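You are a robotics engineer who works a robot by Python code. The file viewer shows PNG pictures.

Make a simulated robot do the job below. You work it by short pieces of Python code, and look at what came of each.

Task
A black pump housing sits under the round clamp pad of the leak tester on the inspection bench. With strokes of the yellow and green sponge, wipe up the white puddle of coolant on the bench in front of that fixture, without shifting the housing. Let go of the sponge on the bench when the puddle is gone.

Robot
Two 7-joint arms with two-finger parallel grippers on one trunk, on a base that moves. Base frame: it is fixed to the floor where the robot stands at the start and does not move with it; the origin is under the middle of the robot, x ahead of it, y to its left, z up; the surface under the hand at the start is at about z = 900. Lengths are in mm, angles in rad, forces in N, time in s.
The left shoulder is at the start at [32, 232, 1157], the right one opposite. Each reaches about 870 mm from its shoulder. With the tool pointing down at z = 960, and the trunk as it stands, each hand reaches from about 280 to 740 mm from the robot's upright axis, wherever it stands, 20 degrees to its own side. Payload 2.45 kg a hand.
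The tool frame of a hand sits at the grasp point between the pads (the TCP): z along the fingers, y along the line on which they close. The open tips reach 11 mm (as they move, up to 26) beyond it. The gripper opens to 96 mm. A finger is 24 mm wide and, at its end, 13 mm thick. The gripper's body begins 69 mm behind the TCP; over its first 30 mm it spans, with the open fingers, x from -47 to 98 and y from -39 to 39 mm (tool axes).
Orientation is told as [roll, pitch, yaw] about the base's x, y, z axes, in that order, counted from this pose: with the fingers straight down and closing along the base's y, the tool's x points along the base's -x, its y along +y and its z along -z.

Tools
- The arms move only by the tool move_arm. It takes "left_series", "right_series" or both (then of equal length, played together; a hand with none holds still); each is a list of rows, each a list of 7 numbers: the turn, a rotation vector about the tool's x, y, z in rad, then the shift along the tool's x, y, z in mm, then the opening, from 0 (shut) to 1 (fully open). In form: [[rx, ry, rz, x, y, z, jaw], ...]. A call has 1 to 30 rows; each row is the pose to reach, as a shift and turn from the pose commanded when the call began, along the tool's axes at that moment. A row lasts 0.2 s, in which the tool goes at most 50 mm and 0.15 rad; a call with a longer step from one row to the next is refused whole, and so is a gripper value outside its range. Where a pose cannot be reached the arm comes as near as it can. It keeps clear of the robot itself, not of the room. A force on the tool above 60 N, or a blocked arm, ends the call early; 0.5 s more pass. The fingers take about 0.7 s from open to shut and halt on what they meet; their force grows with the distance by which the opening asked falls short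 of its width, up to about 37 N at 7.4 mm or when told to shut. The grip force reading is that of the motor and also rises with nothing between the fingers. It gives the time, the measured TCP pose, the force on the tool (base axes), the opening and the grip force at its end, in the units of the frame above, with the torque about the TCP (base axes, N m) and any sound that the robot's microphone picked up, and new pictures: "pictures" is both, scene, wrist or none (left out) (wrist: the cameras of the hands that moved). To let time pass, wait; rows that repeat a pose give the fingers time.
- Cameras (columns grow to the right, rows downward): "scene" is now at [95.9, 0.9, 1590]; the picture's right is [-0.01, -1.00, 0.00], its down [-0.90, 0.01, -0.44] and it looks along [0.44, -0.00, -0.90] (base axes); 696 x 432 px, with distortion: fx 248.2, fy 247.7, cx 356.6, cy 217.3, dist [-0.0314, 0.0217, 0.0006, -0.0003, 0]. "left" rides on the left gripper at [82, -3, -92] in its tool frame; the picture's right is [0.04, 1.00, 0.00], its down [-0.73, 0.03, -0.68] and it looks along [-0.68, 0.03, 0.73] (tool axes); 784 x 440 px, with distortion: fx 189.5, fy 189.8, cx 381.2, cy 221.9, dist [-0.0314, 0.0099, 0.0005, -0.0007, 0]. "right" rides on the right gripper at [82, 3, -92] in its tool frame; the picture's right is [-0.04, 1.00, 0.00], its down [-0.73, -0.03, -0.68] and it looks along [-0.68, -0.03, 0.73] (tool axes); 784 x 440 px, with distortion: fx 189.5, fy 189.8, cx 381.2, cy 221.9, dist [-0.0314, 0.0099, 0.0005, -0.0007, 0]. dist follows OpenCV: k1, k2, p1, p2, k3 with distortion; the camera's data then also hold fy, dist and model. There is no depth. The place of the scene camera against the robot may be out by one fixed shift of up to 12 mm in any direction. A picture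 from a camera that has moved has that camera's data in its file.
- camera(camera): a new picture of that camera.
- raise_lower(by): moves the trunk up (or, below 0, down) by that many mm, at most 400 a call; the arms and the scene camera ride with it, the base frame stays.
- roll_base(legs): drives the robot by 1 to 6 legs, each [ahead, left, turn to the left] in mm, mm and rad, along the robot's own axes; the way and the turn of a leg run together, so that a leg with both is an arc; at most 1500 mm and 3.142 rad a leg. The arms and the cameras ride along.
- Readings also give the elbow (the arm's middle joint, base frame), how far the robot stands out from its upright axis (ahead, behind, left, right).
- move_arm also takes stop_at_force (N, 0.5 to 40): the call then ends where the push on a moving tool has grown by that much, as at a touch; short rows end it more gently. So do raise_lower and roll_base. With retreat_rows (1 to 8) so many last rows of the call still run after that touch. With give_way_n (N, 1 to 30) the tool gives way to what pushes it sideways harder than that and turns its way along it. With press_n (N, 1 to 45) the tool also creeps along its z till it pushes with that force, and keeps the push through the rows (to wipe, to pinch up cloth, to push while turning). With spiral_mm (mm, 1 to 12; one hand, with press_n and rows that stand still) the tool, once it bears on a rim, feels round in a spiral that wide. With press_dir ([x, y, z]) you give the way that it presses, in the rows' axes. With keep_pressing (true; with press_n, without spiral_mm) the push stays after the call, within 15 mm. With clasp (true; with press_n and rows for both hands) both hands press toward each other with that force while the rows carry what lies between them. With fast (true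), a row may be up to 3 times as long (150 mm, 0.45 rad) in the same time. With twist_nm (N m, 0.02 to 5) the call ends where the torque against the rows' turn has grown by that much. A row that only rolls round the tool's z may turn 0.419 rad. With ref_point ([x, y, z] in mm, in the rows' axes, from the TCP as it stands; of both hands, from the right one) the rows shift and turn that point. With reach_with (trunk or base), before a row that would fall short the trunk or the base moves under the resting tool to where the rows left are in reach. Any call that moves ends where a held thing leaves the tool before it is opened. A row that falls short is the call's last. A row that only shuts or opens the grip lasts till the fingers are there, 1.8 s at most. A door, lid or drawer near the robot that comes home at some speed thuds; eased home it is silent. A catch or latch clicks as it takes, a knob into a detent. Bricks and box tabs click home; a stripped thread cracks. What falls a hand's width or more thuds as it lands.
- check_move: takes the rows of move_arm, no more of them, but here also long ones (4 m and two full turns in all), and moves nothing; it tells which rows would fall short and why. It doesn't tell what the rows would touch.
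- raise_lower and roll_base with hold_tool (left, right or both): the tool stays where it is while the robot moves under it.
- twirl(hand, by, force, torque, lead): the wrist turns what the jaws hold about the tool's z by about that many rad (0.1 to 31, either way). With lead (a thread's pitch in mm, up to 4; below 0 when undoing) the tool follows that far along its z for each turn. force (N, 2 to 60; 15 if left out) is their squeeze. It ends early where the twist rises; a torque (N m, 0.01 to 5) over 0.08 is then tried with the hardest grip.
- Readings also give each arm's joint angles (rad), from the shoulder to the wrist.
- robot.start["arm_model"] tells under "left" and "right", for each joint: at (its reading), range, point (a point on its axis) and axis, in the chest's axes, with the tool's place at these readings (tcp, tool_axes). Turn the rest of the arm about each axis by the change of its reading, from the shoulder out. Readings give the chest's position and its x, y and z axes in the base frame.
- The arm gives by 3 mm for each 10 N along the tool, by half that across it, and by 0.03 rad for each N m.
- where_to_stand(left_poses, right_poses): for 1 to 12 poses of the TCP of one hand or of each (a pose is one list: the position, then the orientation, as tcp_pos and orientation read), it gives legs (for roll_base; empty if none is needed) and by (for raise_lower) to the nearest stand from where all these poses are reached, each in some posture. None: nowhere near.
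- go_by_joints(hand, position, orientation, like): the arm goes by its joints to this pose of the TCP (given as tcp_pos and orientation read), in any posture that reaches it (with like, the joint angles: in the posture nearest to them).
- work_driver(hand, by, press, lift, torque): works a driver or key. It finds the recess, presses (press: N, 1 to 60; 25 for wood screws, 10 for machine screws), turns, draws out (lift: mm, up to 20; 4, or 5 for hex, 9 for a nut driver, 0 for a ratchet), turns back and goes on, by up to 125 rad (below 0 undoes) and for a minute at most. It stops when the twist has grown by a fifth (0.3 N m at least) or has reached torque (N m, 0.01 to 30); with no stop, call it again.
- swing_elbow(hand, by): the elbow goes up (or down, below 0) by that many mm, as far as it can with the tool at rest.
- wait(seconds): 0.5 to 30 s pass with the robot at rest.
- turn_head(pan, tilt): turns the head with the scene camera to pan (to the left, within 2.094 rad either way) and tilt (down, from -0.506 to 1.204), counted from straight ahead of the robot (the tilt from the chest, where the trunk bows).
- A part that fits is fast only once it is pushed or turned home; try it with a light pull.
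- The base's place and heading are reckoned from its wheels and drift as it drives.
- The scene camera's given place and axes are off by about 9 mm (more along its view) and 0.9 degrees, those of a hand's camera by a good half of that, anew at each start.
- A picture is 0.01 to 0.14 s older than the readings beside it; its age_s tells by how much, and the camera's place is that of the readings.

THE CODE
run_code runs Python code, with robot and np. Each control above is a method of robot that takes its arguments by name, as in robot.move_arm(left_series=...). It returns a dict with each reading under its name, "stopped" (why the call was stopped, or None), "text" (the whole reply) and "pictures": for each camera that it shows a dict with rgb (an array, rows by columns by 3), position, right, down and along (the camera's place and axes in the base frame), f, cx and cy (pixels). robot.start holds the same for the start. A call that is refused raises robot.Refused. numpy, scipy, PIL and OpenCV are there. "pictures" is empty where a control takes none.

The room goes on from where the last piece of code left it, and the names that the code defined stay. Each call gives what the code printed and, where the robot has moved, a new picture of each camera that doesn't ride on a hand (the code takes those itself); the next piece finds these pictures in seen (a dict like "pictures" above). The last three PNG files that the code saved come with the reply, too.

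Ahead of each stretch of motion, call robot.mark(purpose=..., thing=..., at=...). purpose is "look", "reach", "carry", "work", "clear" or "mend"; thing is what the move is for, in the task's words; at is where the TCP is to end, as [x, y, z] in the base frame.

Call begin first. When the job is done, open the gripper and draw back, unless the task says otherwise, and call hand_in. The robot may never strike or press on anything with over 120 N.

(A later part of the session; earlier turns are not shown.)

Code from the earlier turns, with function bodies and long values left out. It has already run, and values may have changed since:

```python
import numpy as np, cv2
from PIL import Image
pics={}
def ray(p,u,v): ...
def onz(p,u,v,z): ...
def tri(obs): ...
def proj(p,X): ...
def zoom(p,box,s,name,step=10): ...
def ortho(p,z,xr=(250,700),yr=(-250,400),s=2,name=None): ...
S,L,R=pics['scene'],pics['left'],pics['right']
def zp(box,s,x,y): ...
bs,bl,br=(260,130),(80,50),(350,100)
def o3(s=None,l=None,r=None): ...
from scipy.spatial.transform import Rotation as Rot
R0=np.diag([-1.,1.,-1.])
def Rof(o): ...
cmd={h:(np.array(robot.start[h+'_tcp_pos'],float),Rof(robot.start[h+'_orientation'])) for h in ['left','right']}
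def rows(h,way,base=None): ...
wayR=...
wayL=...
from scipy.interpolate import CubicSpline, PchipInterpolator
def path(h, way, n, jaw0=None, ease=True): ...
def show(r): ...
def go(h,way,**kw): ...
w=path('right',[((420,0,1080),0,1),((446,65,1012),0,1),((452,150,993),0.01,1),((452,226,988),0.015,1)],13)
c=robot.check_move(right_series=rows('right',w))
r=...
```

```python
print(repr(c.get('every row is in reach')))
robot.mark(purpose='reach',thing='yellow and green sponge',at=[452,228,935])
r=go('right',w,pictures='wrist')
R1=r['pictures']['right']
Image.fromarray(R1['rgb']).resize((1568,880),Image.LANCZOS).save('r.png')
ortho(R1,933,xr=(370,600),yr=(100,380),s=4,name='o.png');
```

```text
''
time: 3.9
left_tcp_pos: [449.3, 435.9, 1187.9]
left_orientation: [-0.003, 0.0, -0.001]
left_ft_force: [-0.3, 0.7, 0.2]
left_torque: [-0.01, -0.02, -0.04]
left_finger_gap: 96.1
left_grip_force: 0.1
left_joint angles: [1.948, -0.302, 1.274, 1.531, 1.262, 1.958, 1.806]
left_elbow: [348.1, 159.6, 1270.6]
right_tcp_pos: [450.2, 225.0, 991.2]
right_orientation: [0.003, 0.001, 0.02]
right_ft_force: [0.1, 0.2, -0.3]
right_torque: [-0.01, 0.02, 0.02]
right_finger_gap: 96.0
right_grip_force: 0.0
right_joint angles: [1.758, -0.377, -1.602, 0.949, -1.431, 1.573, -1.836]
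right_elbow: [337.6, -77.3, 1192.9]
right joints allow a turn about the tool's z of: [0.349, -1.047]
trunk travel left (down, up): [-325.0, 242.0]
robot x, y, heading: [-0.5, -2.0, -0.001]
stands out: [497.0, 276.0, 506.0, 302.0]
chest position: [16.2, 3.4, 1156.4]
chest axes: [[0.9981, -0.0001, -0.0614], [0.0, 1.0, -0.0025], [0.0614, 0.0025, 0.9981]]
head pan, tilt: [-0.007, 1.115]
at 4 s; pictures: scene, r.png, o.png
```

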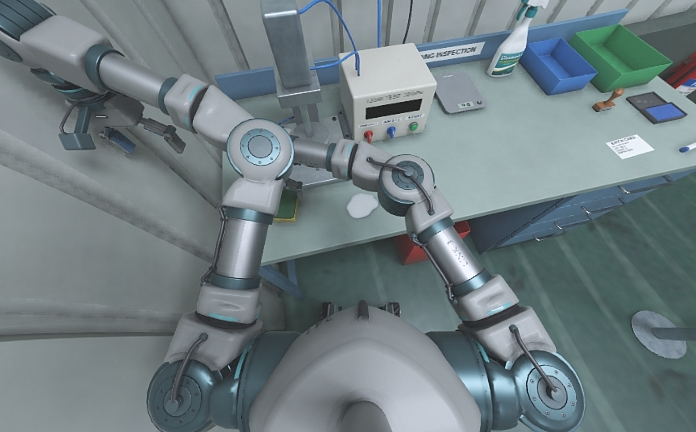

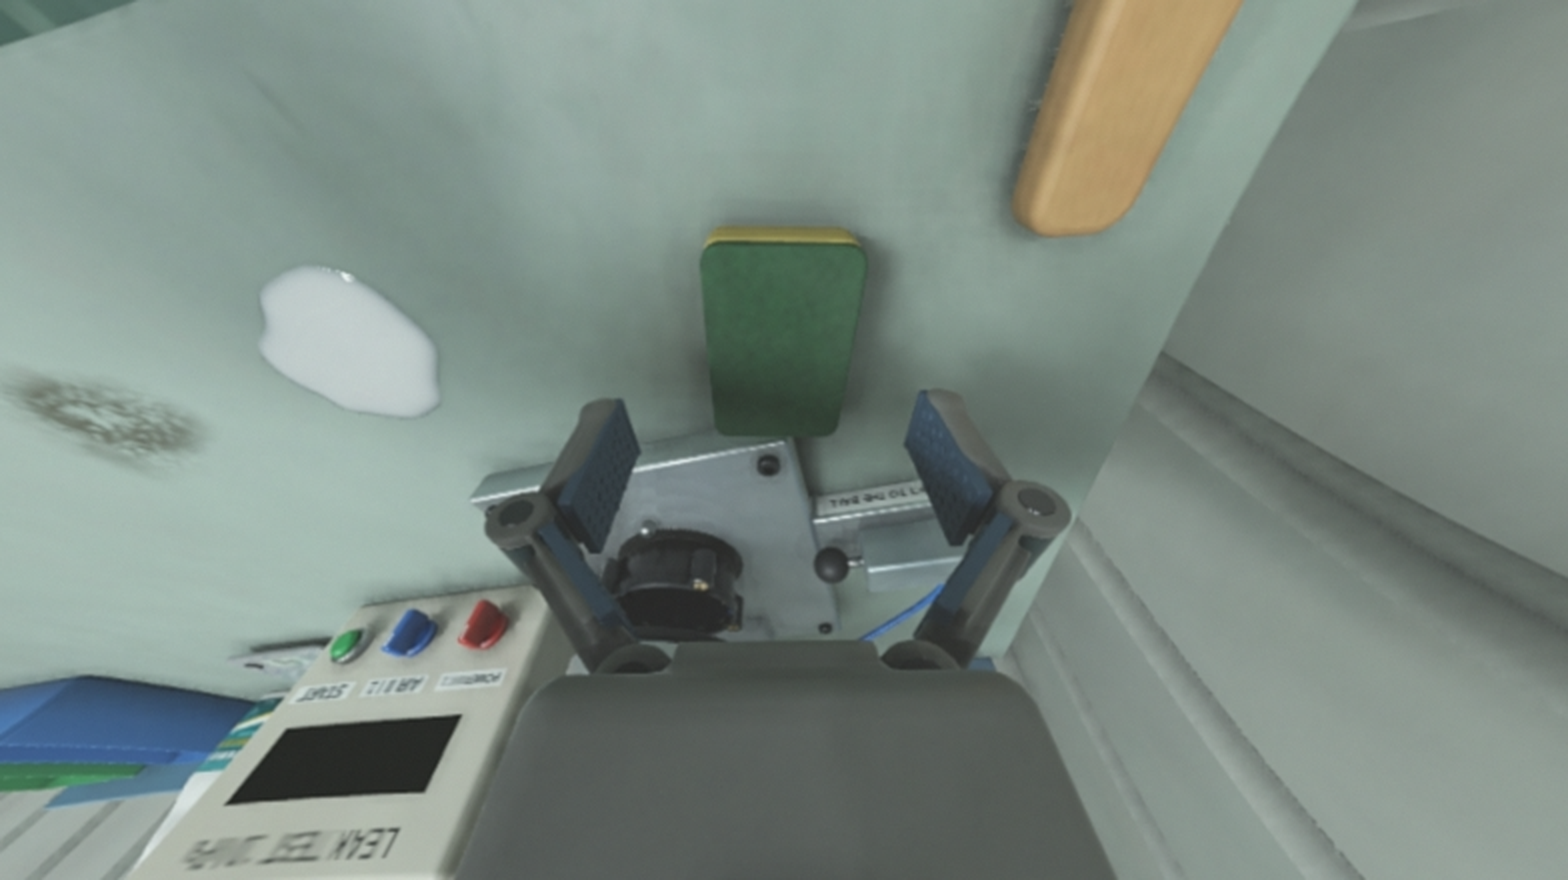

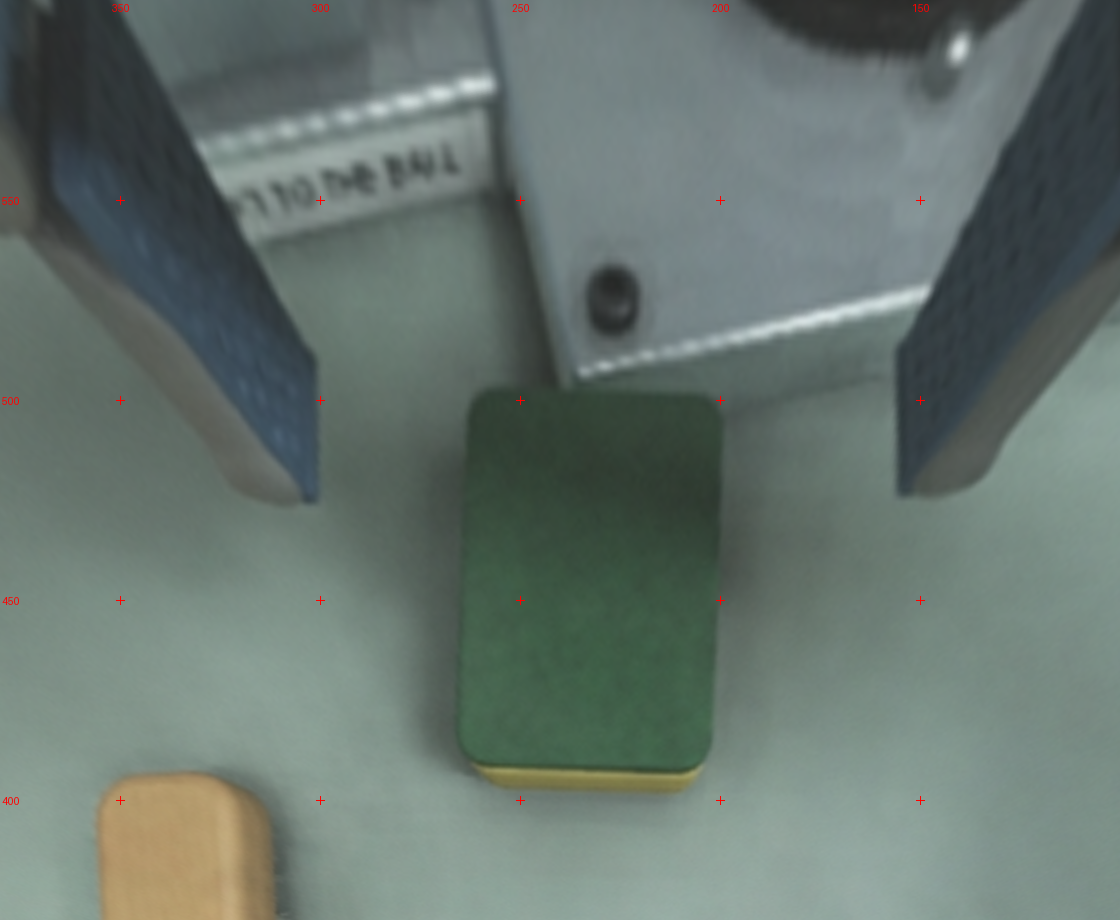

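```python
zoom(R1,(280,100,500,260),7,'r.png')
zoom(R1,(110,110,330,280),7,'r2.png')
zoom(R,(280,170,500,290),7,'r3.png')
print({k:v for k,v in R1.items() if k!='rgb'})
```

```text
{'position': array([ 368.2,  227. , 1084.1]), 'right': array([0.0218, 0.9998, 0.0017]), 'down': array([ 0.7329, -0.0171,  0.6802]), 'along': array([ 0.68  , -0.0135, -0.7331]), 'f': 189.5, 'cx': 381.2, 'cy': 221.9, 'fy': 189.8, 'dist': array([-0.0314,  0.0099,  0.0005, -0.0007,  0.    ]), 'model': 'radial', 'age_s': 0.052}
at 4 s; pictures: r.png, r2.png, r3.png
```

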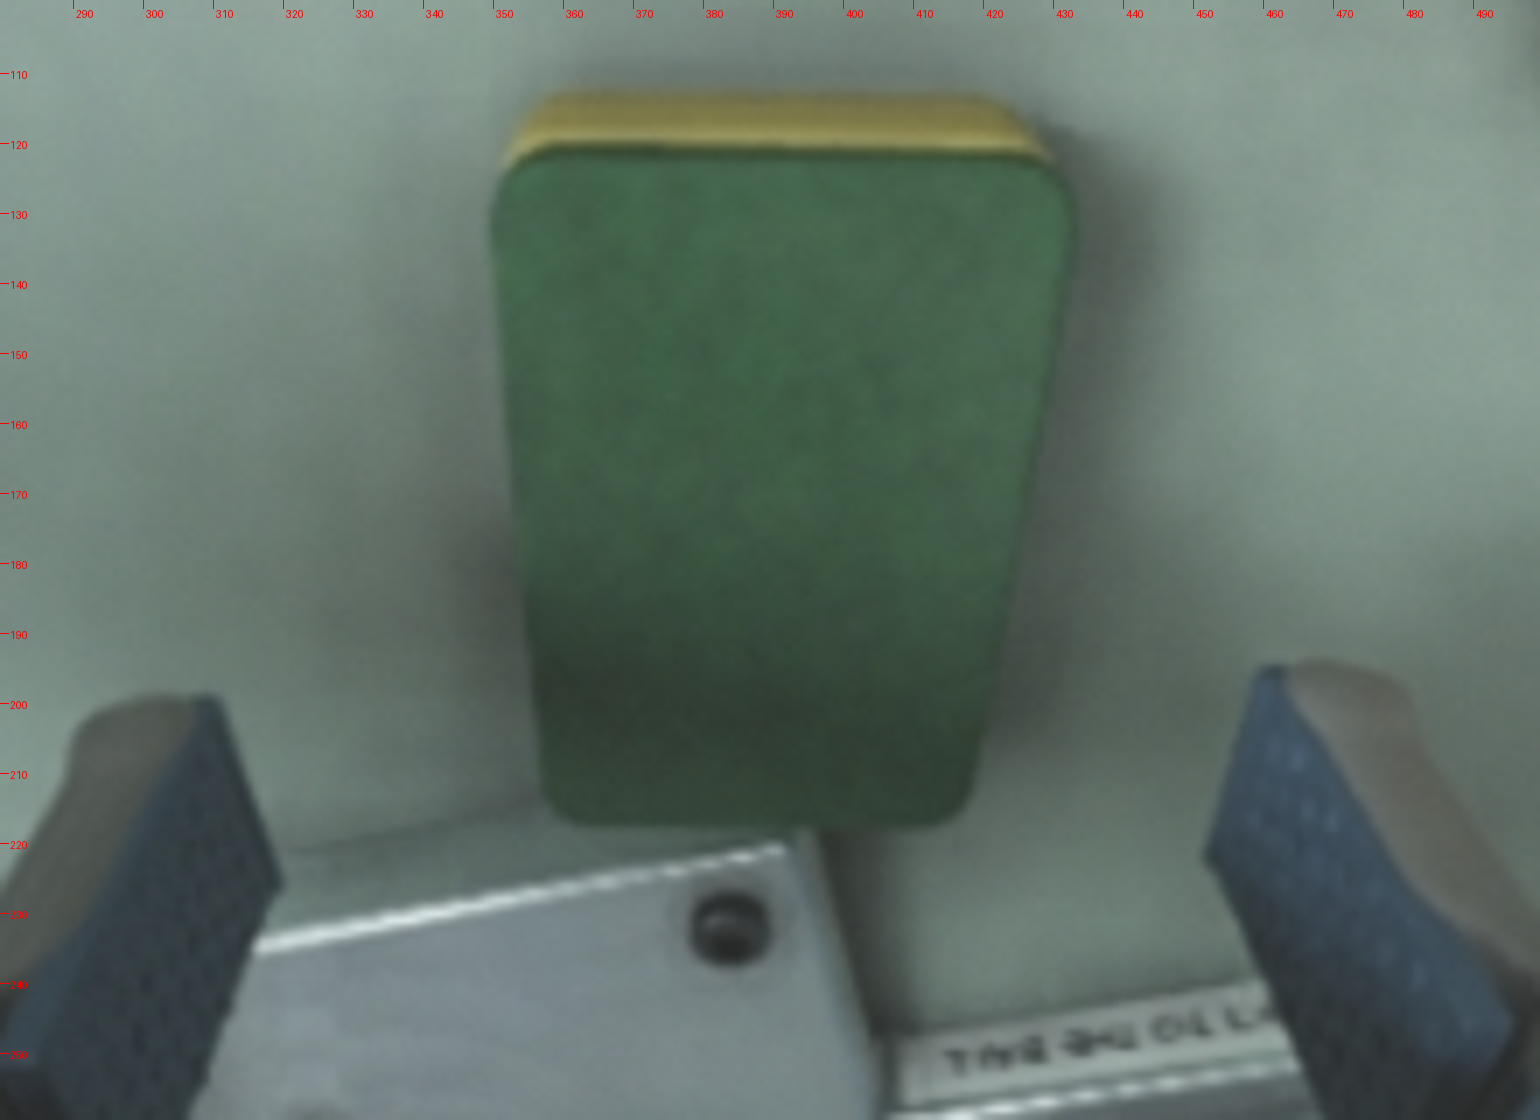

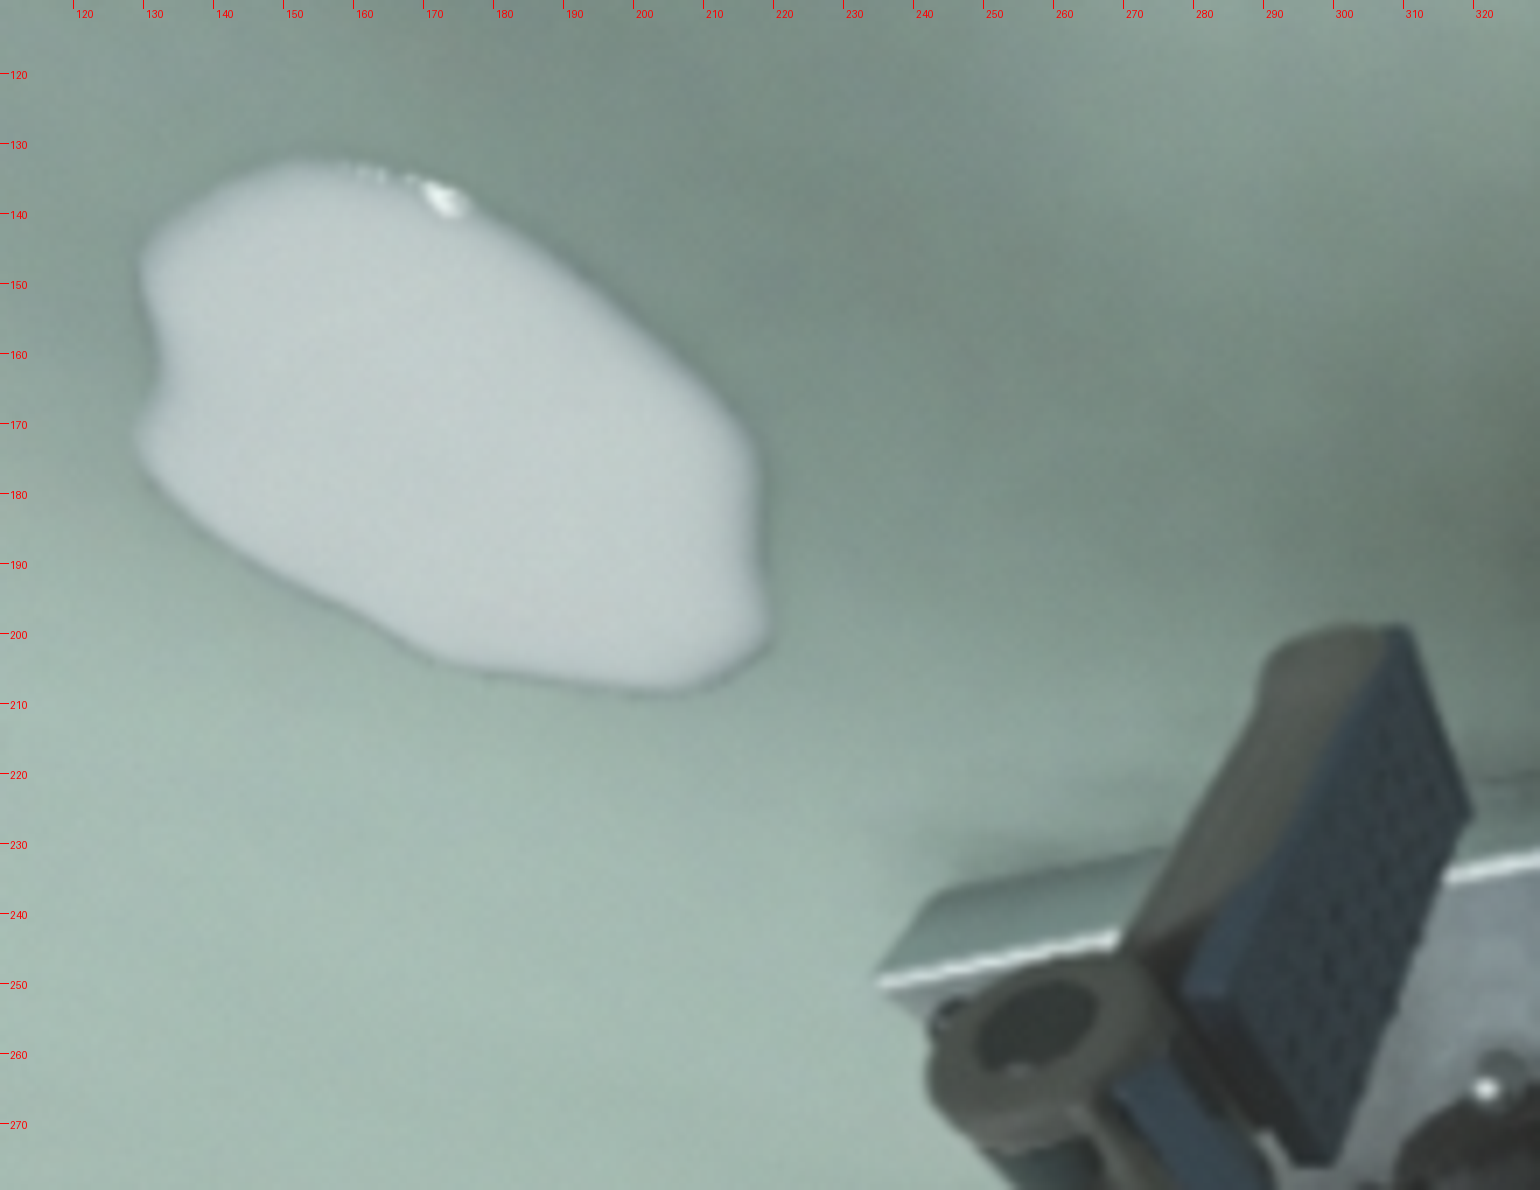

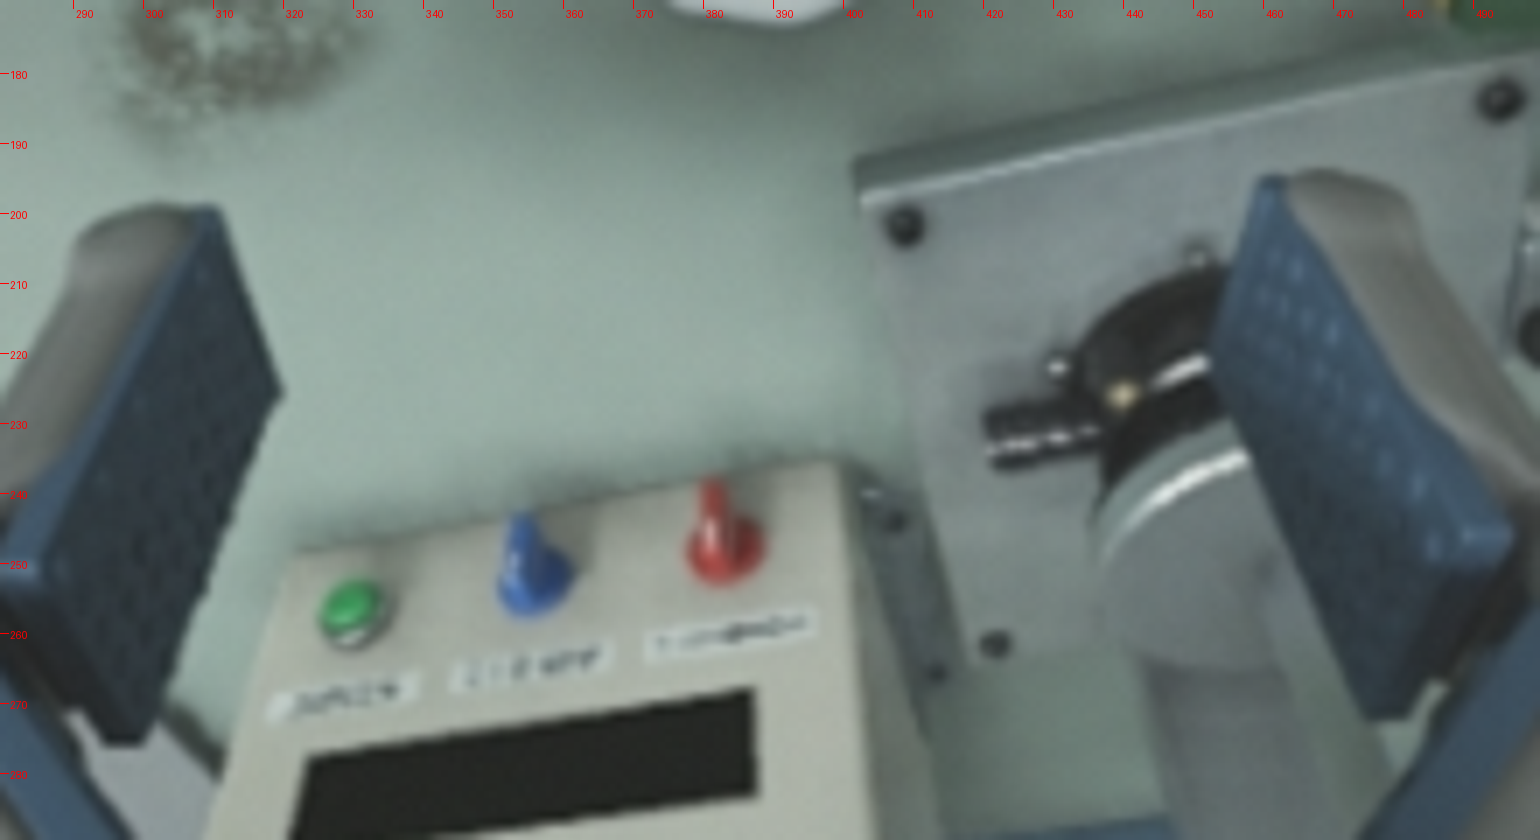

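```python
from scipy.optimize import least_squares
from scipy import ndimage as ndi
def adj(p,x):
    B=np.c_[p['right'],p['down'],p['along']]
    U,_,Vt=np.linalg.svd(B);B=U@Vt
    B2=B@Rot.from_rotvec(x[3:]).as_matrix()
    q=dict(p);q['position']=p['position']+B@x[:3];q['right'],q['down'],q['along']=B2.T;return q
# puddle outlines
def outline(p,seed):
    g=cv2.GaussianBlur(p['rgb'].astype(np.float32),(0,0),0.6)
    k=6;g=cv2.resize(g,None,fx=k,fy=k,interpolation=cv2.INTER_CUBIC)
    f=g[...,0]+g[...,2]-1.6*g[...,1]
    u,v=int(seed[0]*k),int(seed[1]*k)
    ins=f[v,u]; out=np.median(f[max(v-250,0):v+250,u-350:u+350])
    lab,_=ndi.label(f>(ins+out)/2); m=ndi.binary_fill_holes(lab==lab[v,u])
    c=max(cv2.findContours(m.astype(np.uint8),cv2.RETR_EXTERNAL,cv2.CHAIN_APPROX_NONE)[0],key=len)[:,0,:]
    return (c[::max(1,len(c)//80)]+.5)/k-.5
OL={'S':outline(S,(361,205)),'L':outline(L,(130,106)),'R':outline(R,(391,152)),'R1':outline(R1,(175,172))}
def onzs(p,uv,z):
    K=np.array([[p['f'],0,p['cx']],[0,p['fy'],p['cy']],[0,0,1.]])
    xy=cv2.undistortPointsIter(np.array(uv,float)[:,None,:],K,np.array(p['dist'],float),None,None,(3,50,1e-9))[:,0]
    d=xy[:,:1]*p['right']+xy[:,1:]*p['down']+p['along']
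    return p['position']+d*((z-p['position'][2])/d[:,2:])
def cen(P):
    x,y=P[:,0],P[:,1];x1,y1=np.roll(x,-1),np.roll(y,-1);c=x*y1-x1*y;A=c.sum()/2
    return np.array([((x+x1)*c).sum()/6/A,((y+y1)*c).sum()/6/A,np.sqrt(abs(A)/np.pi)])
b1,b2=(280,100),(110,110)
pts={'scrL':{'S':zp(bs,10,294,540),'L':zp(bl,6,1135,624),'R':zp(br,6,866,505),'R1':zp(b1,7,730,928)},
'scrR':{'S':zp(bs,10,881,419),'L':zp(bl,6,639,739),'R':zp(br,6,356,613)},
'cornR':{'S':zp(bs,10,935,455),'L':zp(bl,6,583,707),'R':zp(br,6,318,595),'R1':zp(b2,7,874,983)},
'cornL':{'S':zp(bs,10,255,587),'L':zp(bl,6,1153,574),'R1':zp(b1,7,790,849)},
'cornRb':{'R':zp(br,6,311,555),'R1':zp(b2,7,932,893),'S':zp(bs,10,935,493)},
'green':{'S':(200+1068/5-.5,80+237/5-.5),'L':(268/2-.5,472/2-.5),'R':zp((280,170),7,350,603),'R1':(343/2-.5,644/2-.5)}}
# sponge top edges: points on near, far, left(+y), right(-y) edges
ed={'R1':dict(n=[zp(b1,7,580,153),zp(b1,7,980,160)],f=[zp(b1,7,600,827),zp(b1,7,920,829)],r=[zp(b1,7,494,260),zp(b1,7,539,760)],l=[zp(b1,7,1069,270),zp(b1,7,981,750)]),
'R':dict(n=[zp(br,6,960,156),zp(br,6,1100,153)],f=[zp(br,6,860,446),zp(br,6,970,447)],r=[zp(br,6,913,195),zp(br,6,830,410)],l=[zp(br,6,1125,205),zp(br,6,1020,410)]),
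'L':dict(n=[zp(bl,6,900,146),zp(bl,6,1080,158)],f=[zp(bl,6,1045,543)],r=[zp(bl,6,868,200),zp(bl,6,990,500)],l=[zp(bl,6,1128,215),zp(bl,6,1207,490)])}
tips=[((12,-48,11),zp(b1,7,219,698)),((-12,-48,11),zp(b1,7,284,884)),((12,48,11),zp(b1,7,1256,668)),((-12,48,11),zp(b1,7,1204,856))]
tp=np.array(r['right_tcp_pos']);tR=Rof(r['right_orientation'])
names=list(pts)
X0=[tri([({'S':S,'L':L,'R':R,'R1':R1}[k],*v) for k,v in pts[n].items()])[0] for n in names]
def cams(x): return {'S':adj(S,x[0:6]),'L':adj(L,x[6:12]),'R':adj(R,x[12:18]),'R1':adj(R1,x[12:18])}
def res(x,usetips):
    C=cams(x);o=[x[0:3]/7,x[3:6]/.01,x[6:9]/3,x[9:12]/.006,x[12:15]/3,x[15:18]/.006]
    sx,sy,sz,syaw,sl,sw,pz,px,py,pr=x[18:28]
    for i,n in enumerate(names):
        for k,uv in pts[n].items(): o.append((proj(C[k],x[28+3*i:31+3*i])[0]-uv)/.6)
    a=np.array([np.cos(syaw),np.sin(syaw)]);b=np.array([-a[1],a[0]])
    for k,e in ed.items():
        for s,uv in e.items():
            P=onzs(C[k],uv,sz)[:,:2]-[sx,sy]
            d={'n':P@a+sl/2,'f':P@a-sl/2,'l':P@b-sw/2,'r':P@b+sw/2}[s]
            o.append(d/(.5 if k=='R1' else 1.))
    for k in OL: o.append((cen(onzs(C[k],OL[k],pz))-[px,py,pr])/[.8,.8,1.])
    if usetips:
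        for t,uv in tips: o.append((proj(C['R1'],tp+tR@np.array(t))[0]-uv)/1.5)
    return np.concatenate(o)
for ut in (0,1):
    sol=least_squares(res,np.r_[np.zeros(18),455,230,933,0,95,64,905,460,0,45,np.ravel(X0)],args=(ut,),x_scale='jac')
    x=sol.x;sd=np.sqrt(np.diag(np.linalg.inv(sol.jac.T@sol.jac)))
    np.set_printoptions(suppress=True,precision=3,linewidth=150)
    print('cost',sol.cost,len(sol.fun));print(x[:18].reshape(3,6));print('sponge',x[18:24],sd[18:24]);print('puddle',x[24:28],sd[24:28]);print(dict(zip(names,np.round(x[28:].reshape(-1,3),1).tolist())))
    print(sol.fun[-8:])
CAL=x[:18].copy()
```

```text
cost 8.937237594982227 95
[[-6.218  3.234  3.546 -0.006 -0.01  -0.002]
 [ 0.863  2.132  2.689 -0.004  0.001  0.006]
 [-2.208 -1.324 -3.118  0.     0.002 -0.006]]
sponge [453.379 230.652 932.288  -0.026  95.434  64.92 ] [2.415 2.351 2.779 0.006 0.772 0.567]
puddle [903.498 463.159  -1.535  42.836] [2.548 2.676 2.672 0.523]
{'scrL': [526.2, 225.1, 929.4], 'scrR': [570.1, 40.3, 930.5], 'cornR': [560.8, 24.2, 926.9], 'cornL': [510.6, 235.1, 927.0], 'cornRb': [559.1, 23.9, 904.7], 'green': [737.0, -180.9, 956.1]}
[-0.108  0.366  0.026  0.076  0.293  0.148  0.16  -0.289]
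cost 11.011492157609773 103
[[-5.848  3.249  6.041 -0.007 -0.009 -0.002]
 [ 0.535  1.666  4.522 -0.004  0.002  0.007]
 [-2.905 -3.049  0.557  0.     0.001 -0.006]]
sponge [454.782 229.849 928.121  -0.026  95.659  65.061] [1.117 0.579 1.469 0.006 0.731 0.546]
puddle [899.616 464.347  -2.539  42.889] [1.302 1.347 1.046 0.522]
{'scrL': [527.8, 224.3, 925.2], 'scrR': [571.5, 39.3, 926.7], 'cornR': [562.2, 23.1, 923.0], 'cornL': [512.2, 234.4, 922.8], 'cornRb': [560.4, 22.9, 900.8], 'green': [738.6, -182.2, 952.3]}
[ 0.487 -0.159  0.407 -0.391 -0.387  0.039 -0.633  0.234]
at 4 s; pictures: none, as the robot has not moved
```

```python
cmd['right']=(np.array(r['right_tcp_pos'],float),Rof(r['right_orientation']))
G=np.array([454.5,230,932.]);yg=-0.026
w=[((452.5,228,978),(0,0,0.0),.96),((454.5,230,958),(0,0,-.02),.9),((454.5,230,941),(0,0,yg),.86),(G,(0,0,yg),.84),(G,(0,0,yg),.84),(G,(0,0,yg),.58)]
print(robot.check_move(right_series=rows('right',w))['text'])
robot.mark(purpose='reach',thing='yellow and green sponge',at=G.tolist())
r=go('right',w,pictures='wrist')
R2=r['pictures']['right']
Image.fromarray(R2['rgb']).resize((1568,880),Image.LANCZOS).save('r.png')
```

```text
every row is in reach
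time: 4.7
left_tcp_pos: [449.5, 436.1, 1187.5]
left_orientation: [-0.003, 0.002, 0.001]
left_ft_force: [0.5, -0.4, -0.9]
left_torque: [0.0, -0.02, -0.03]
left_finger_gap: 96.1
left_grip_force: 0.1
left_joint angles: [1.939, -0.305, 1.278, 1.538, 1.265, 1.951, 1.806]
left_elbow: [348.5, 157.1, 1270.9]
right_tcp_pos: [455.1, 229.2, 960.5]
right_orientation: [-0.002, -0.005, -0.022]
right_ft_force: [0.2, 0.0, 0.4]
right_torque: [-0.02, 0.04, -0.02]
right_finger_gap: 86.3
right_grip_force: 0.1
right_joint angles: [1.674, -0.396, -1.602, 0.911, -1.513, 1.555, -1.812]
right_elbow: [335.3, -75.0, 1172.6]
right hand out of reach, approached as far as the arm can: row 2 (row 2: joint 2 at its end (1 is at the shoulder); short by 4.0 mm and 0.0 rad)
right joints allow a turn about the tool's z of: [4.712, -1.047]
trunk travel left (down, up): [-325.0, 242.0]
robot x, y, heading: [-0.5, -2.0, -0.001]
stands out: [501.0, 276.0, 506.0, 303.0]
chest position: [16.7, 2.7, 1160.4]
chest axes: [[0.9983, -0.0002, -0.0591], [0.0, 1.0, -0.0026], [0.0591, 0.0025, 0.9983]]
head pan, tilt: [-0.007, 1.115]
at 5 s; pictures: scene, r.png
```

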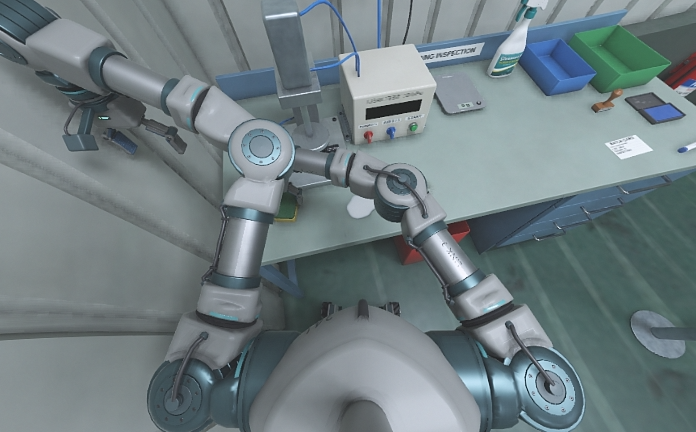

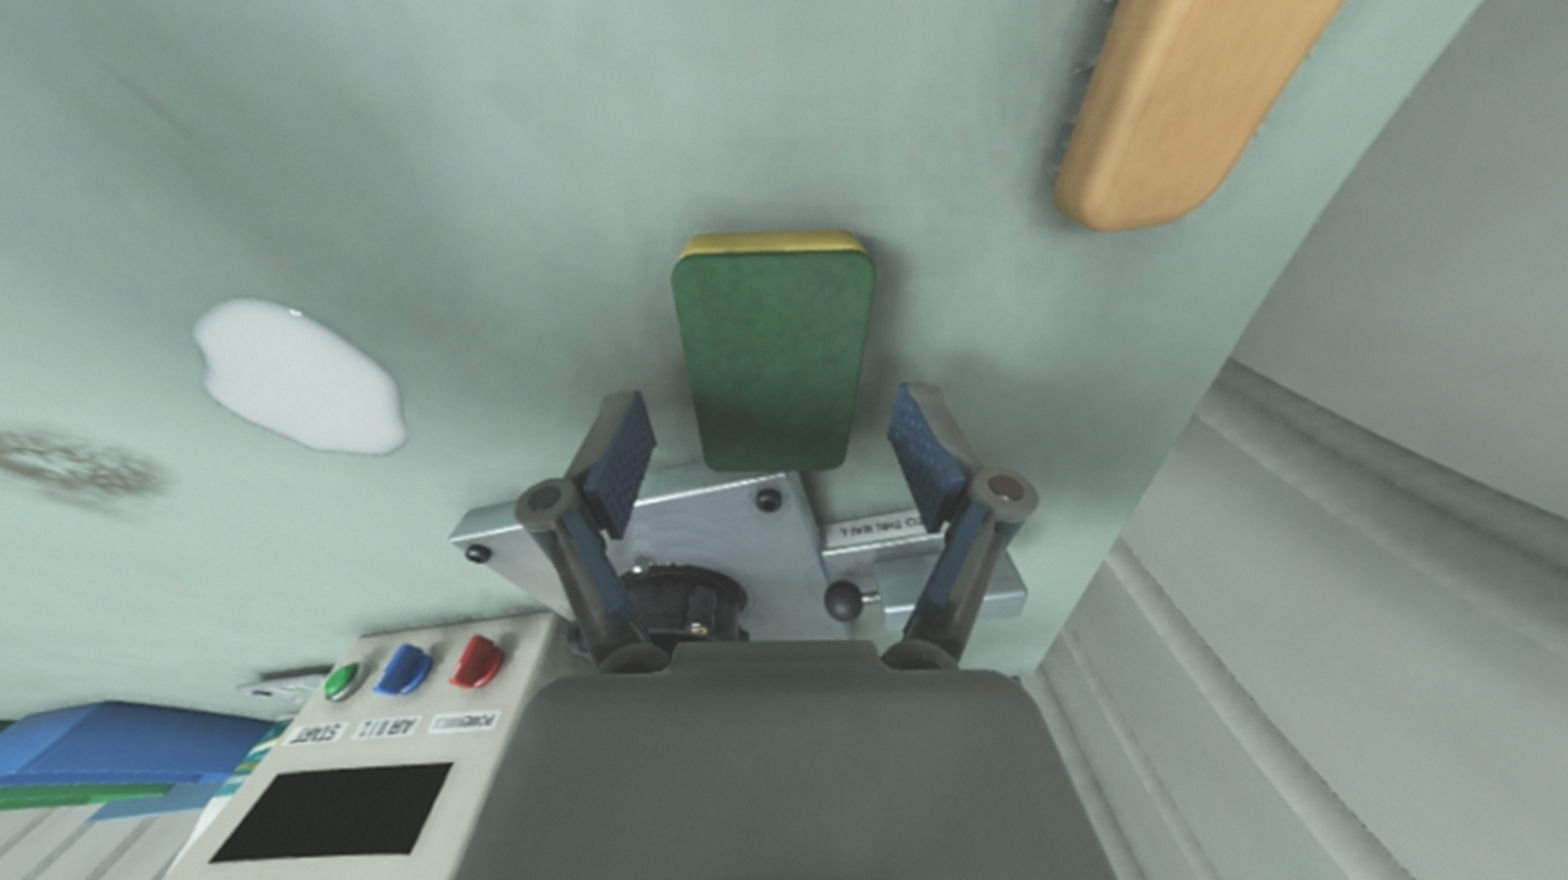

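```python
cmd['right']=(np.array(r['right_tcp_pos'],float),Rof(r['right_orientation']))
w=[((454.5,230,950),(0,0,yg),.87),((454.5,230,939),(0,0,yg),.85),(G,(0,0,yg),.84)]
print(robot.check_move(right_series=rows('right',w))['text'])
AM=robot.start['arm_model']
def fk(h,q,rd):
    m=AM[h];T=np.eye(4);P=[]
    for i in range(7):
        p=np.array(m['point'][i]);a=np.array(m['axis'][i]);a=a/np.linalg.norm(a)
        P.append(T[:3,:3]@p+T[:3,3])
        Ri=Rot.from_rotvec(a*(q[i]-m['at'][i])).as_matrix();Ti=np.eye(4);Ti[:3,:3]=Ri;Ti[:3,3]=p-Ri@p;T=T@Ti
    P.append(T[:3,:3]@np.array(m['tcp'])+T[:3,3])
    C=np.array(rd['chest axes']).T
    return np.array(P)@C.T+np.array(rd['chest position']),C@T[:3,:3]@np.array(m['tool_axes']).T
q0=np.array(r['right_joint angles'])
P,Rm=fk('right',q0,r);print(P);off=np.array(r['right_tcp_pos'])-P[-1]
PL,_=fk('left',r['left_joint angles'],r);print(PL)
def segd(a,b,c,d):
    t=np.linspace(0,1,40)[:,None];A=a+(b-a)*t;B=c+(d-c)*t
    return np.linalg.norm(A[:,None]-B[None],axis=2).min()
for q2 in (-.396,-.38,-.36,-.33,-.3,-.25):
    def f(z):
        q=np.r_[z[0],q2,z[1:]];P,Rm=fk('right',q,r)
        return np.r_[P[-1]+off-G,300*Rot.from_matrix(Rm@Rof((0,0,yg)).T).as_rotvec()]
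    s=least_squares(f,np.delete(q0,1));q=np.r_[s.x[0],q2,s.x[1:]];P,_=fk('right',q,r)
    print(q2,round(s.cost,3),q,P[3].round(),'to left elbow',round(min(segd(P[3],P[5],PL[1],PL[3]),segd(P[3],P[5],PL[3],PL[5]))))
```

```text
every row is in reach
[[  31.528 -159.701 1160.846]
 [  31.541 -230.701 1161.03 ]
 [ 126.406 -190.94  1165.549]
 [ 336.114  -70.187 1174.541]
 [ 391.959   19.675 1175.095]
 [ 448.36   227.547 1172.175]
 [ 448.818  227.61  1117.162]
 [ 450.188  227.579  965.543]]
[[  31.546  163.1   1160.306]
 [  31.545  234.1   1160.122]
 [ 124.989  203.228 1190.468]
 [ 348.6    159.076 1272.32 ]
 [ 397.704  240.585 1318.507]
 [ 443.865  435.269 1398.442]
 [ 444.031  435.175 1343.422]
 [ 444.473  435.115 1191.891]]
-0.396 0.482 [ 1.586 -0.396 -1.571  0.907 -1.609  1.557 -1.812] [ 336.  -70. 1149.] to left elbow 145
-0.38 8.141 [ 1.586 -0.38  -1.571  0.936 -1.61   1.552 -1.799] [ 339.  -75. 1149.] to left elbow 146
-0.36 31.868 [ 1.586 -0.36  -1.571  0.971 -1.611  1.545 -1.784] [ 342.  -81. 1148.] to left elbow 146
-0.33 100.339 [ 1.586 -0.33  -1.571  1.023 -1.612  1.534 -1.763] [ 346.  -91. 1148.] to left elbow 148
-0.3 212.958 [ 1.585 -0.3   -1.571  1.072 -1.614  1.523 -1.743] [ 350. -100. 1148.] to left elbow 149
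-0.25 512.003 [ 1.585 -0.25  -1.571  1.152 -1.617  1.502 -1.713] [ 356. -116. 1148.] to left elbow 151
at 5 s; pictures: scene
```

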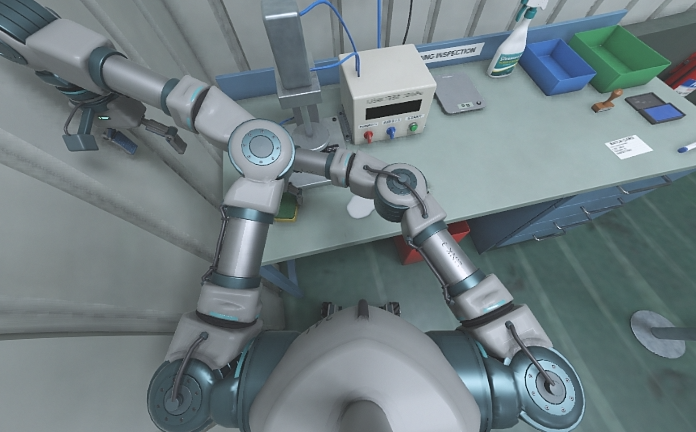

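```python
G=np.array([454.5,227.5,932.])
w=[((454.5,227.7,950),(0,0,yg),.88),((454.5,227.5,939),(0,0,yg),.86),(G,(0,0,yg),.85),(G,(0,0,yg),.85),(G,(0,0,yg),.58)]
robot.mark(purpose='reach',thing='yellow and green sponge',at=G.tolist())
r=go('right',w,pictures='wrist')
R2=r['pictures']['right']
Image.fromarray(R2['rgb']).resize((1568,880),Image.LANCZOS).save('r.png')
```

```text
time: 6.4
left_tcp_pos: [449.3, 436.1, 1187.8]
left_orientation: [-0.003, 0.0, 0.001]
left_ft_force: [-0.2, -0.7, 0.1]
left_mean force: [0.02, -0.13, 0.15]
left_torque: [-0.01, 0.02, 0.01]
left_finger_gap: 96.1
left_grip_force: 0.1
left_joint angles: [1.939, -0.305, 1.278, 1.536, 1.265, 1.951, 1.806]
left_elbow: [349.8, 156.1, 1274.1]
right_tcp_pos: [452.6, 227.1, 933.4]
right_orientation: [0.003, 0.005, -0.027]
right_ft_force: [-0.7, 0.7, 1.6]
right_mean force: [-0.19, 0.22, 0.91]
right_torque: [0.03, 0.01, -0.01]
right_finger_gap: 57.3
right_grip_force: 4.3
right_joint angles: [1.625, -0.389, -1.634, 0.92, -1.531, 1.515, -1.806]
right_elbow: [336.5, -74.1, 1158.0]
right joints allow a turn about the tool's z of: [4.712, -1.047]
trunk travel left (down, up): [-325.0, 242.0]
robot x, y, heading: [-0.5, -2.0, -0.001]
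stands out: [501.0, 276.0, 506.0, 302.0]
chest position: [16.4, 2.7, 1160.4]
chest axes: [[0.9983, -0.0001, -0.0588], [0.0, 1.0, -0.0026], [0.0588, 0.0026, 0.9983]]
head pan, tilt: [-0.005, 1.115]
at 6 s; pictures: scene, r.png
```

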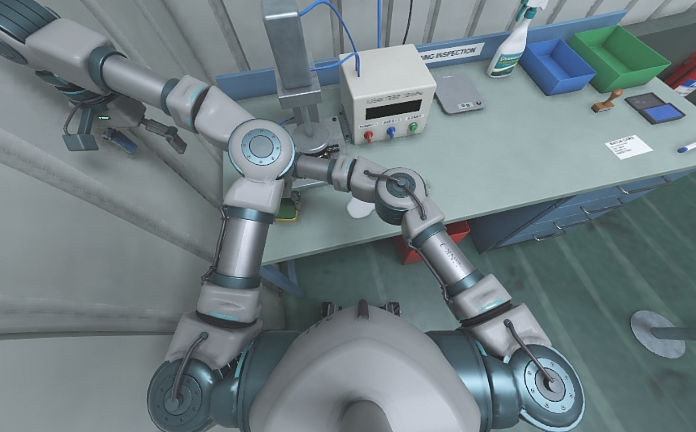

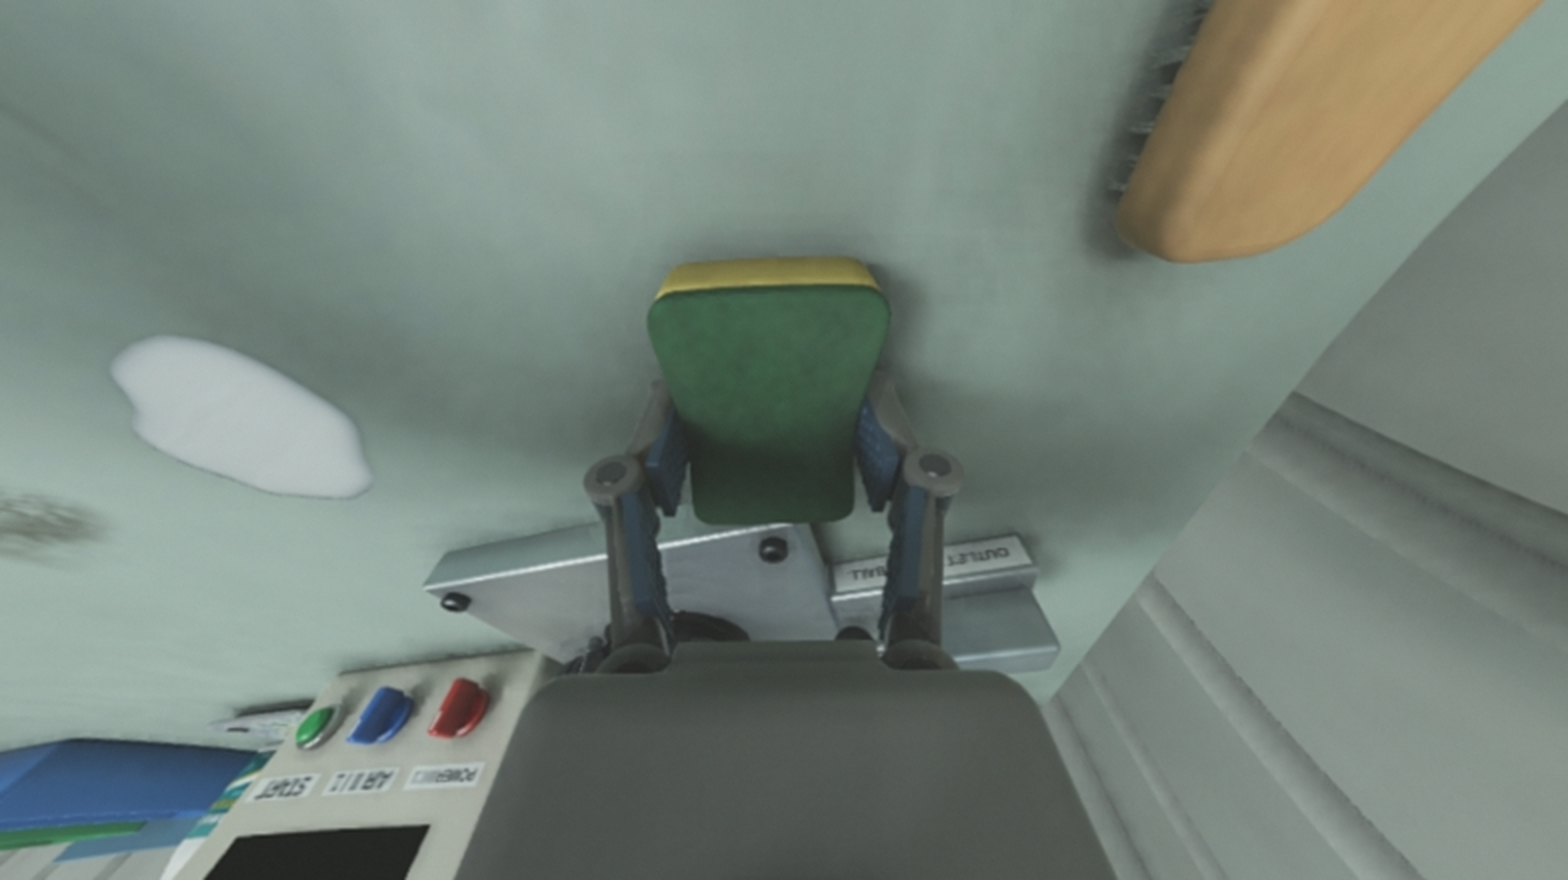

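```python
YW=0.232
nB=np.array([np.cos(YW),np.sin(YW),0]);eB=np.array([-np.sin(YW),np.cos(YW),0]);Pc=np.array([464.3,-2.5,0])
def B(n,e,z): return Pc+n*nB+e*eB+np.array([0,0,z])
P=onzs(adj(R1,CAL[12:18]),OL['R1'],899.6)-Pc
print('puddle n',(P@nB).min(),(P@nB).max(),'e',(P@eB).min(),(P@eB).max())
J=.48
p0=cmd['right'][0].copy()
w=[(p0,(0,0,yg),J)]+path('right',[((447,218,953),0.0,J),((441,160,960),.14,J),(B(-2,103,950),YW,J),(B(-2,95,935),YW,J)],8)
print(np.round([x[0] for x in w]))
print(robot.check_move(right_series=rows('right',w))['text'])
robot.mark(purpose='carry',thing='yellow and green sponge',at=B(-2,95,935).tolist())
r=go('right',w,pictures='wrist')
R3=r['pictures']['right']
Image.fromarray(R3['rgb']).resize((1568,880),Image.LANCZOS).save('r.png')
```

```text
puddle n -39.835695943376656 41.96692591732937 e -49.192469868660055 46.2304845506021
[[454. 228. 932.]
 [451. 225. 942.]
 [446. 213. 955.]
 [443. 189. 959.]
 [441. 161. 960.]
 [440. 134. 958.]
 [439. 109. 954.]
 [439.  94. 945.]
 [441.  89. 935.]]
every row is in reach
time: 9.1
left_tcp_pos: [449.1, 436.2, 1187.9]
left_orientation: [-0.003, 0.0, -0.001]
left_ft_force: [-0.3, -0.3, 0.5]
left_torque: [-0.01, -0.01, -0.01]
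left_finger_gap: 96.1
left_grip_force: 0.0
left_joint angles: [1.939, -0.302, 1.279, 1.534, 1.265, 1.951, 1.805]
left_elbow: [349.3, 157.3, 1274.0]
right_tcp_pos: [438.6, 88.1, 936.8]
right_orientation: [-0.001, 0.0, 0.23]
right_ft_force: [0.4, 1.3, 1.5]
right_torque: [0.06, 0.01, 0.0]
right_finger_gap: 47.5
right_grip_force: 6.5
right_joint angles: [1.646, 0.07, -1.634, 1.557, -1.553, 1.508, -1.887]
right_elbow: [374.8, -226.4, 1166.0]
right joints allow a turn about the tool's z of: [4.887, -1.047]
trunk travel left (down, up): [-325.0, 242.0]
robot x, y, heading: [-0.5, -2.0, -0.001]
stands out: [497.0, 276.0, 506.0, 296.0]
chest position: [15.9, 2.5, 1159.6]
chest axes: [[0.9983, -0.0001, -0.0587], [0.0, 1.0, -0.0015], [0.0587, 0.0015, 0.9983]]
head pan, tilt: [-0.005, 1.115]
at 9 s; pictures: scene, r.png
```

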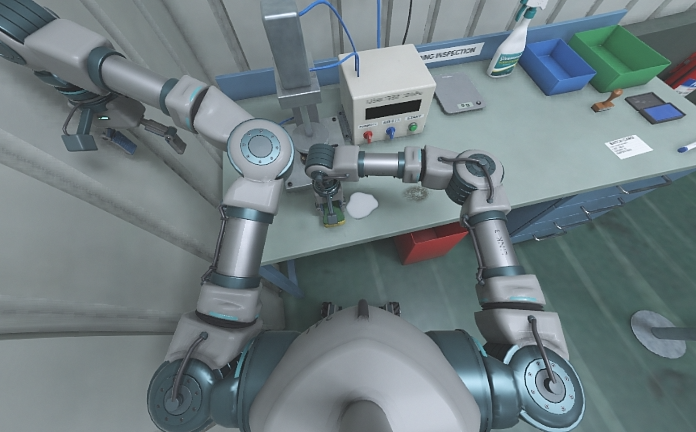

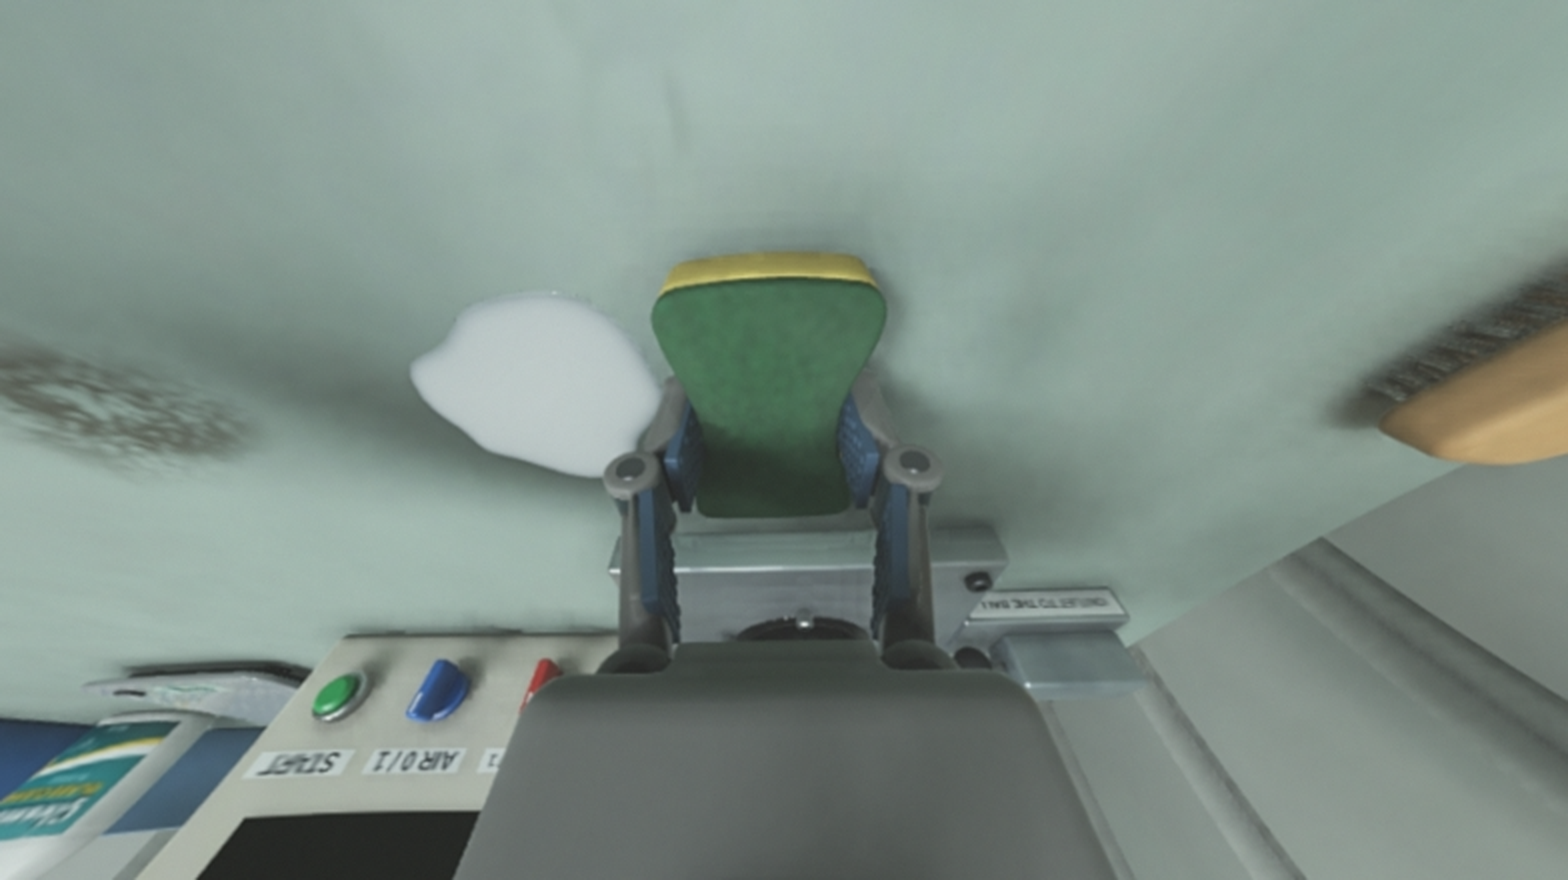

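```python
cmd['right']=(np.array(r['right_tcp_pos'],float),Rof((0,0,YW)))
def ne(p): d=np.array(p)-Pc; return d@nB,d@eB
n0,e0=ne(r['right_tcp_pos']);z0=r['right_tcp_pos'][2];print(n0,e0)
N=16
u=np.arange(1,N+1)/N;u=.6*u+.4*(1-np.cos(np.pi*u))/2
w=[(B(n0+(-1-n0)*min(1,4*t),e0+(-85-e0)*t,z0),(0,0,YW),J) for t in u]
robot.mark(purpose='work',thing='white puddle of coolant',at=B(-1,-85,932).tolist())
r=go('right',w,press_n=4,pictures='both')
R4=r['pictures']['right'];S4=r['pictures']['scene']
Image.fromarray(R4['rgb']).resize((1568,880),Image.LANCZOS).save('r.png')
zoom(S4,(280,140,460,260),7,'s.png')
```

```text
-4.180307712373748 94.08174651562261
time: 12.7
left_tcp_pos: [449.0, 435.9, 1188.0]
left_orientation: [-0.003, 0.0, 0.001]
left_ft_force: [-0.1, 0.4, 0.5]
left_torque: [0.01, 0.0, 0.0]
left_finger_gap: 96.1
left_grip_force: 0.0
left_joint angles: [1.939, -0.3, 1.279, 1.534, 1.267, 1.951, 1.805]
left_elbow: [349.7, 160.4, 1272.3]
right_tcp_pos: [482.4, -86.0, 934.2]
right_orientation: [0.001, 0.0, 0.23]
right_ft_force: [-0.4, 1.5, 3.4]
right_torque: [0.05, -0.01, 0.04]
right_finger_gap: 47.5
right_grip_force: 6.5
right_joint angles: [1.642, 0.517, -1.639, 1.754, -1.571, 1.504, -2.136]
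right_elbow: [345.6, -373.6, 1163.7]
right joints allow a turn about the tool's z of: [5.061, -0.698]
trunk travel left (down, up): [-325.0, 242.0]
robot x, y, heading: [-0.5, -2.0, -0.001]
stands out: [532.0, 276.0, 505.0, 439.0]
chest position: [16.5, 0.6, 1160.4]
chest axes: [[0.9983, 0.0, -0.0586], [0.0, 1.0, -0.0008], [0.0586, 0.0008, 0.9983]]
head pan, tilt: [-0.005, 1.115]
at 13 s; pictures: scene, r.png, s.png
```

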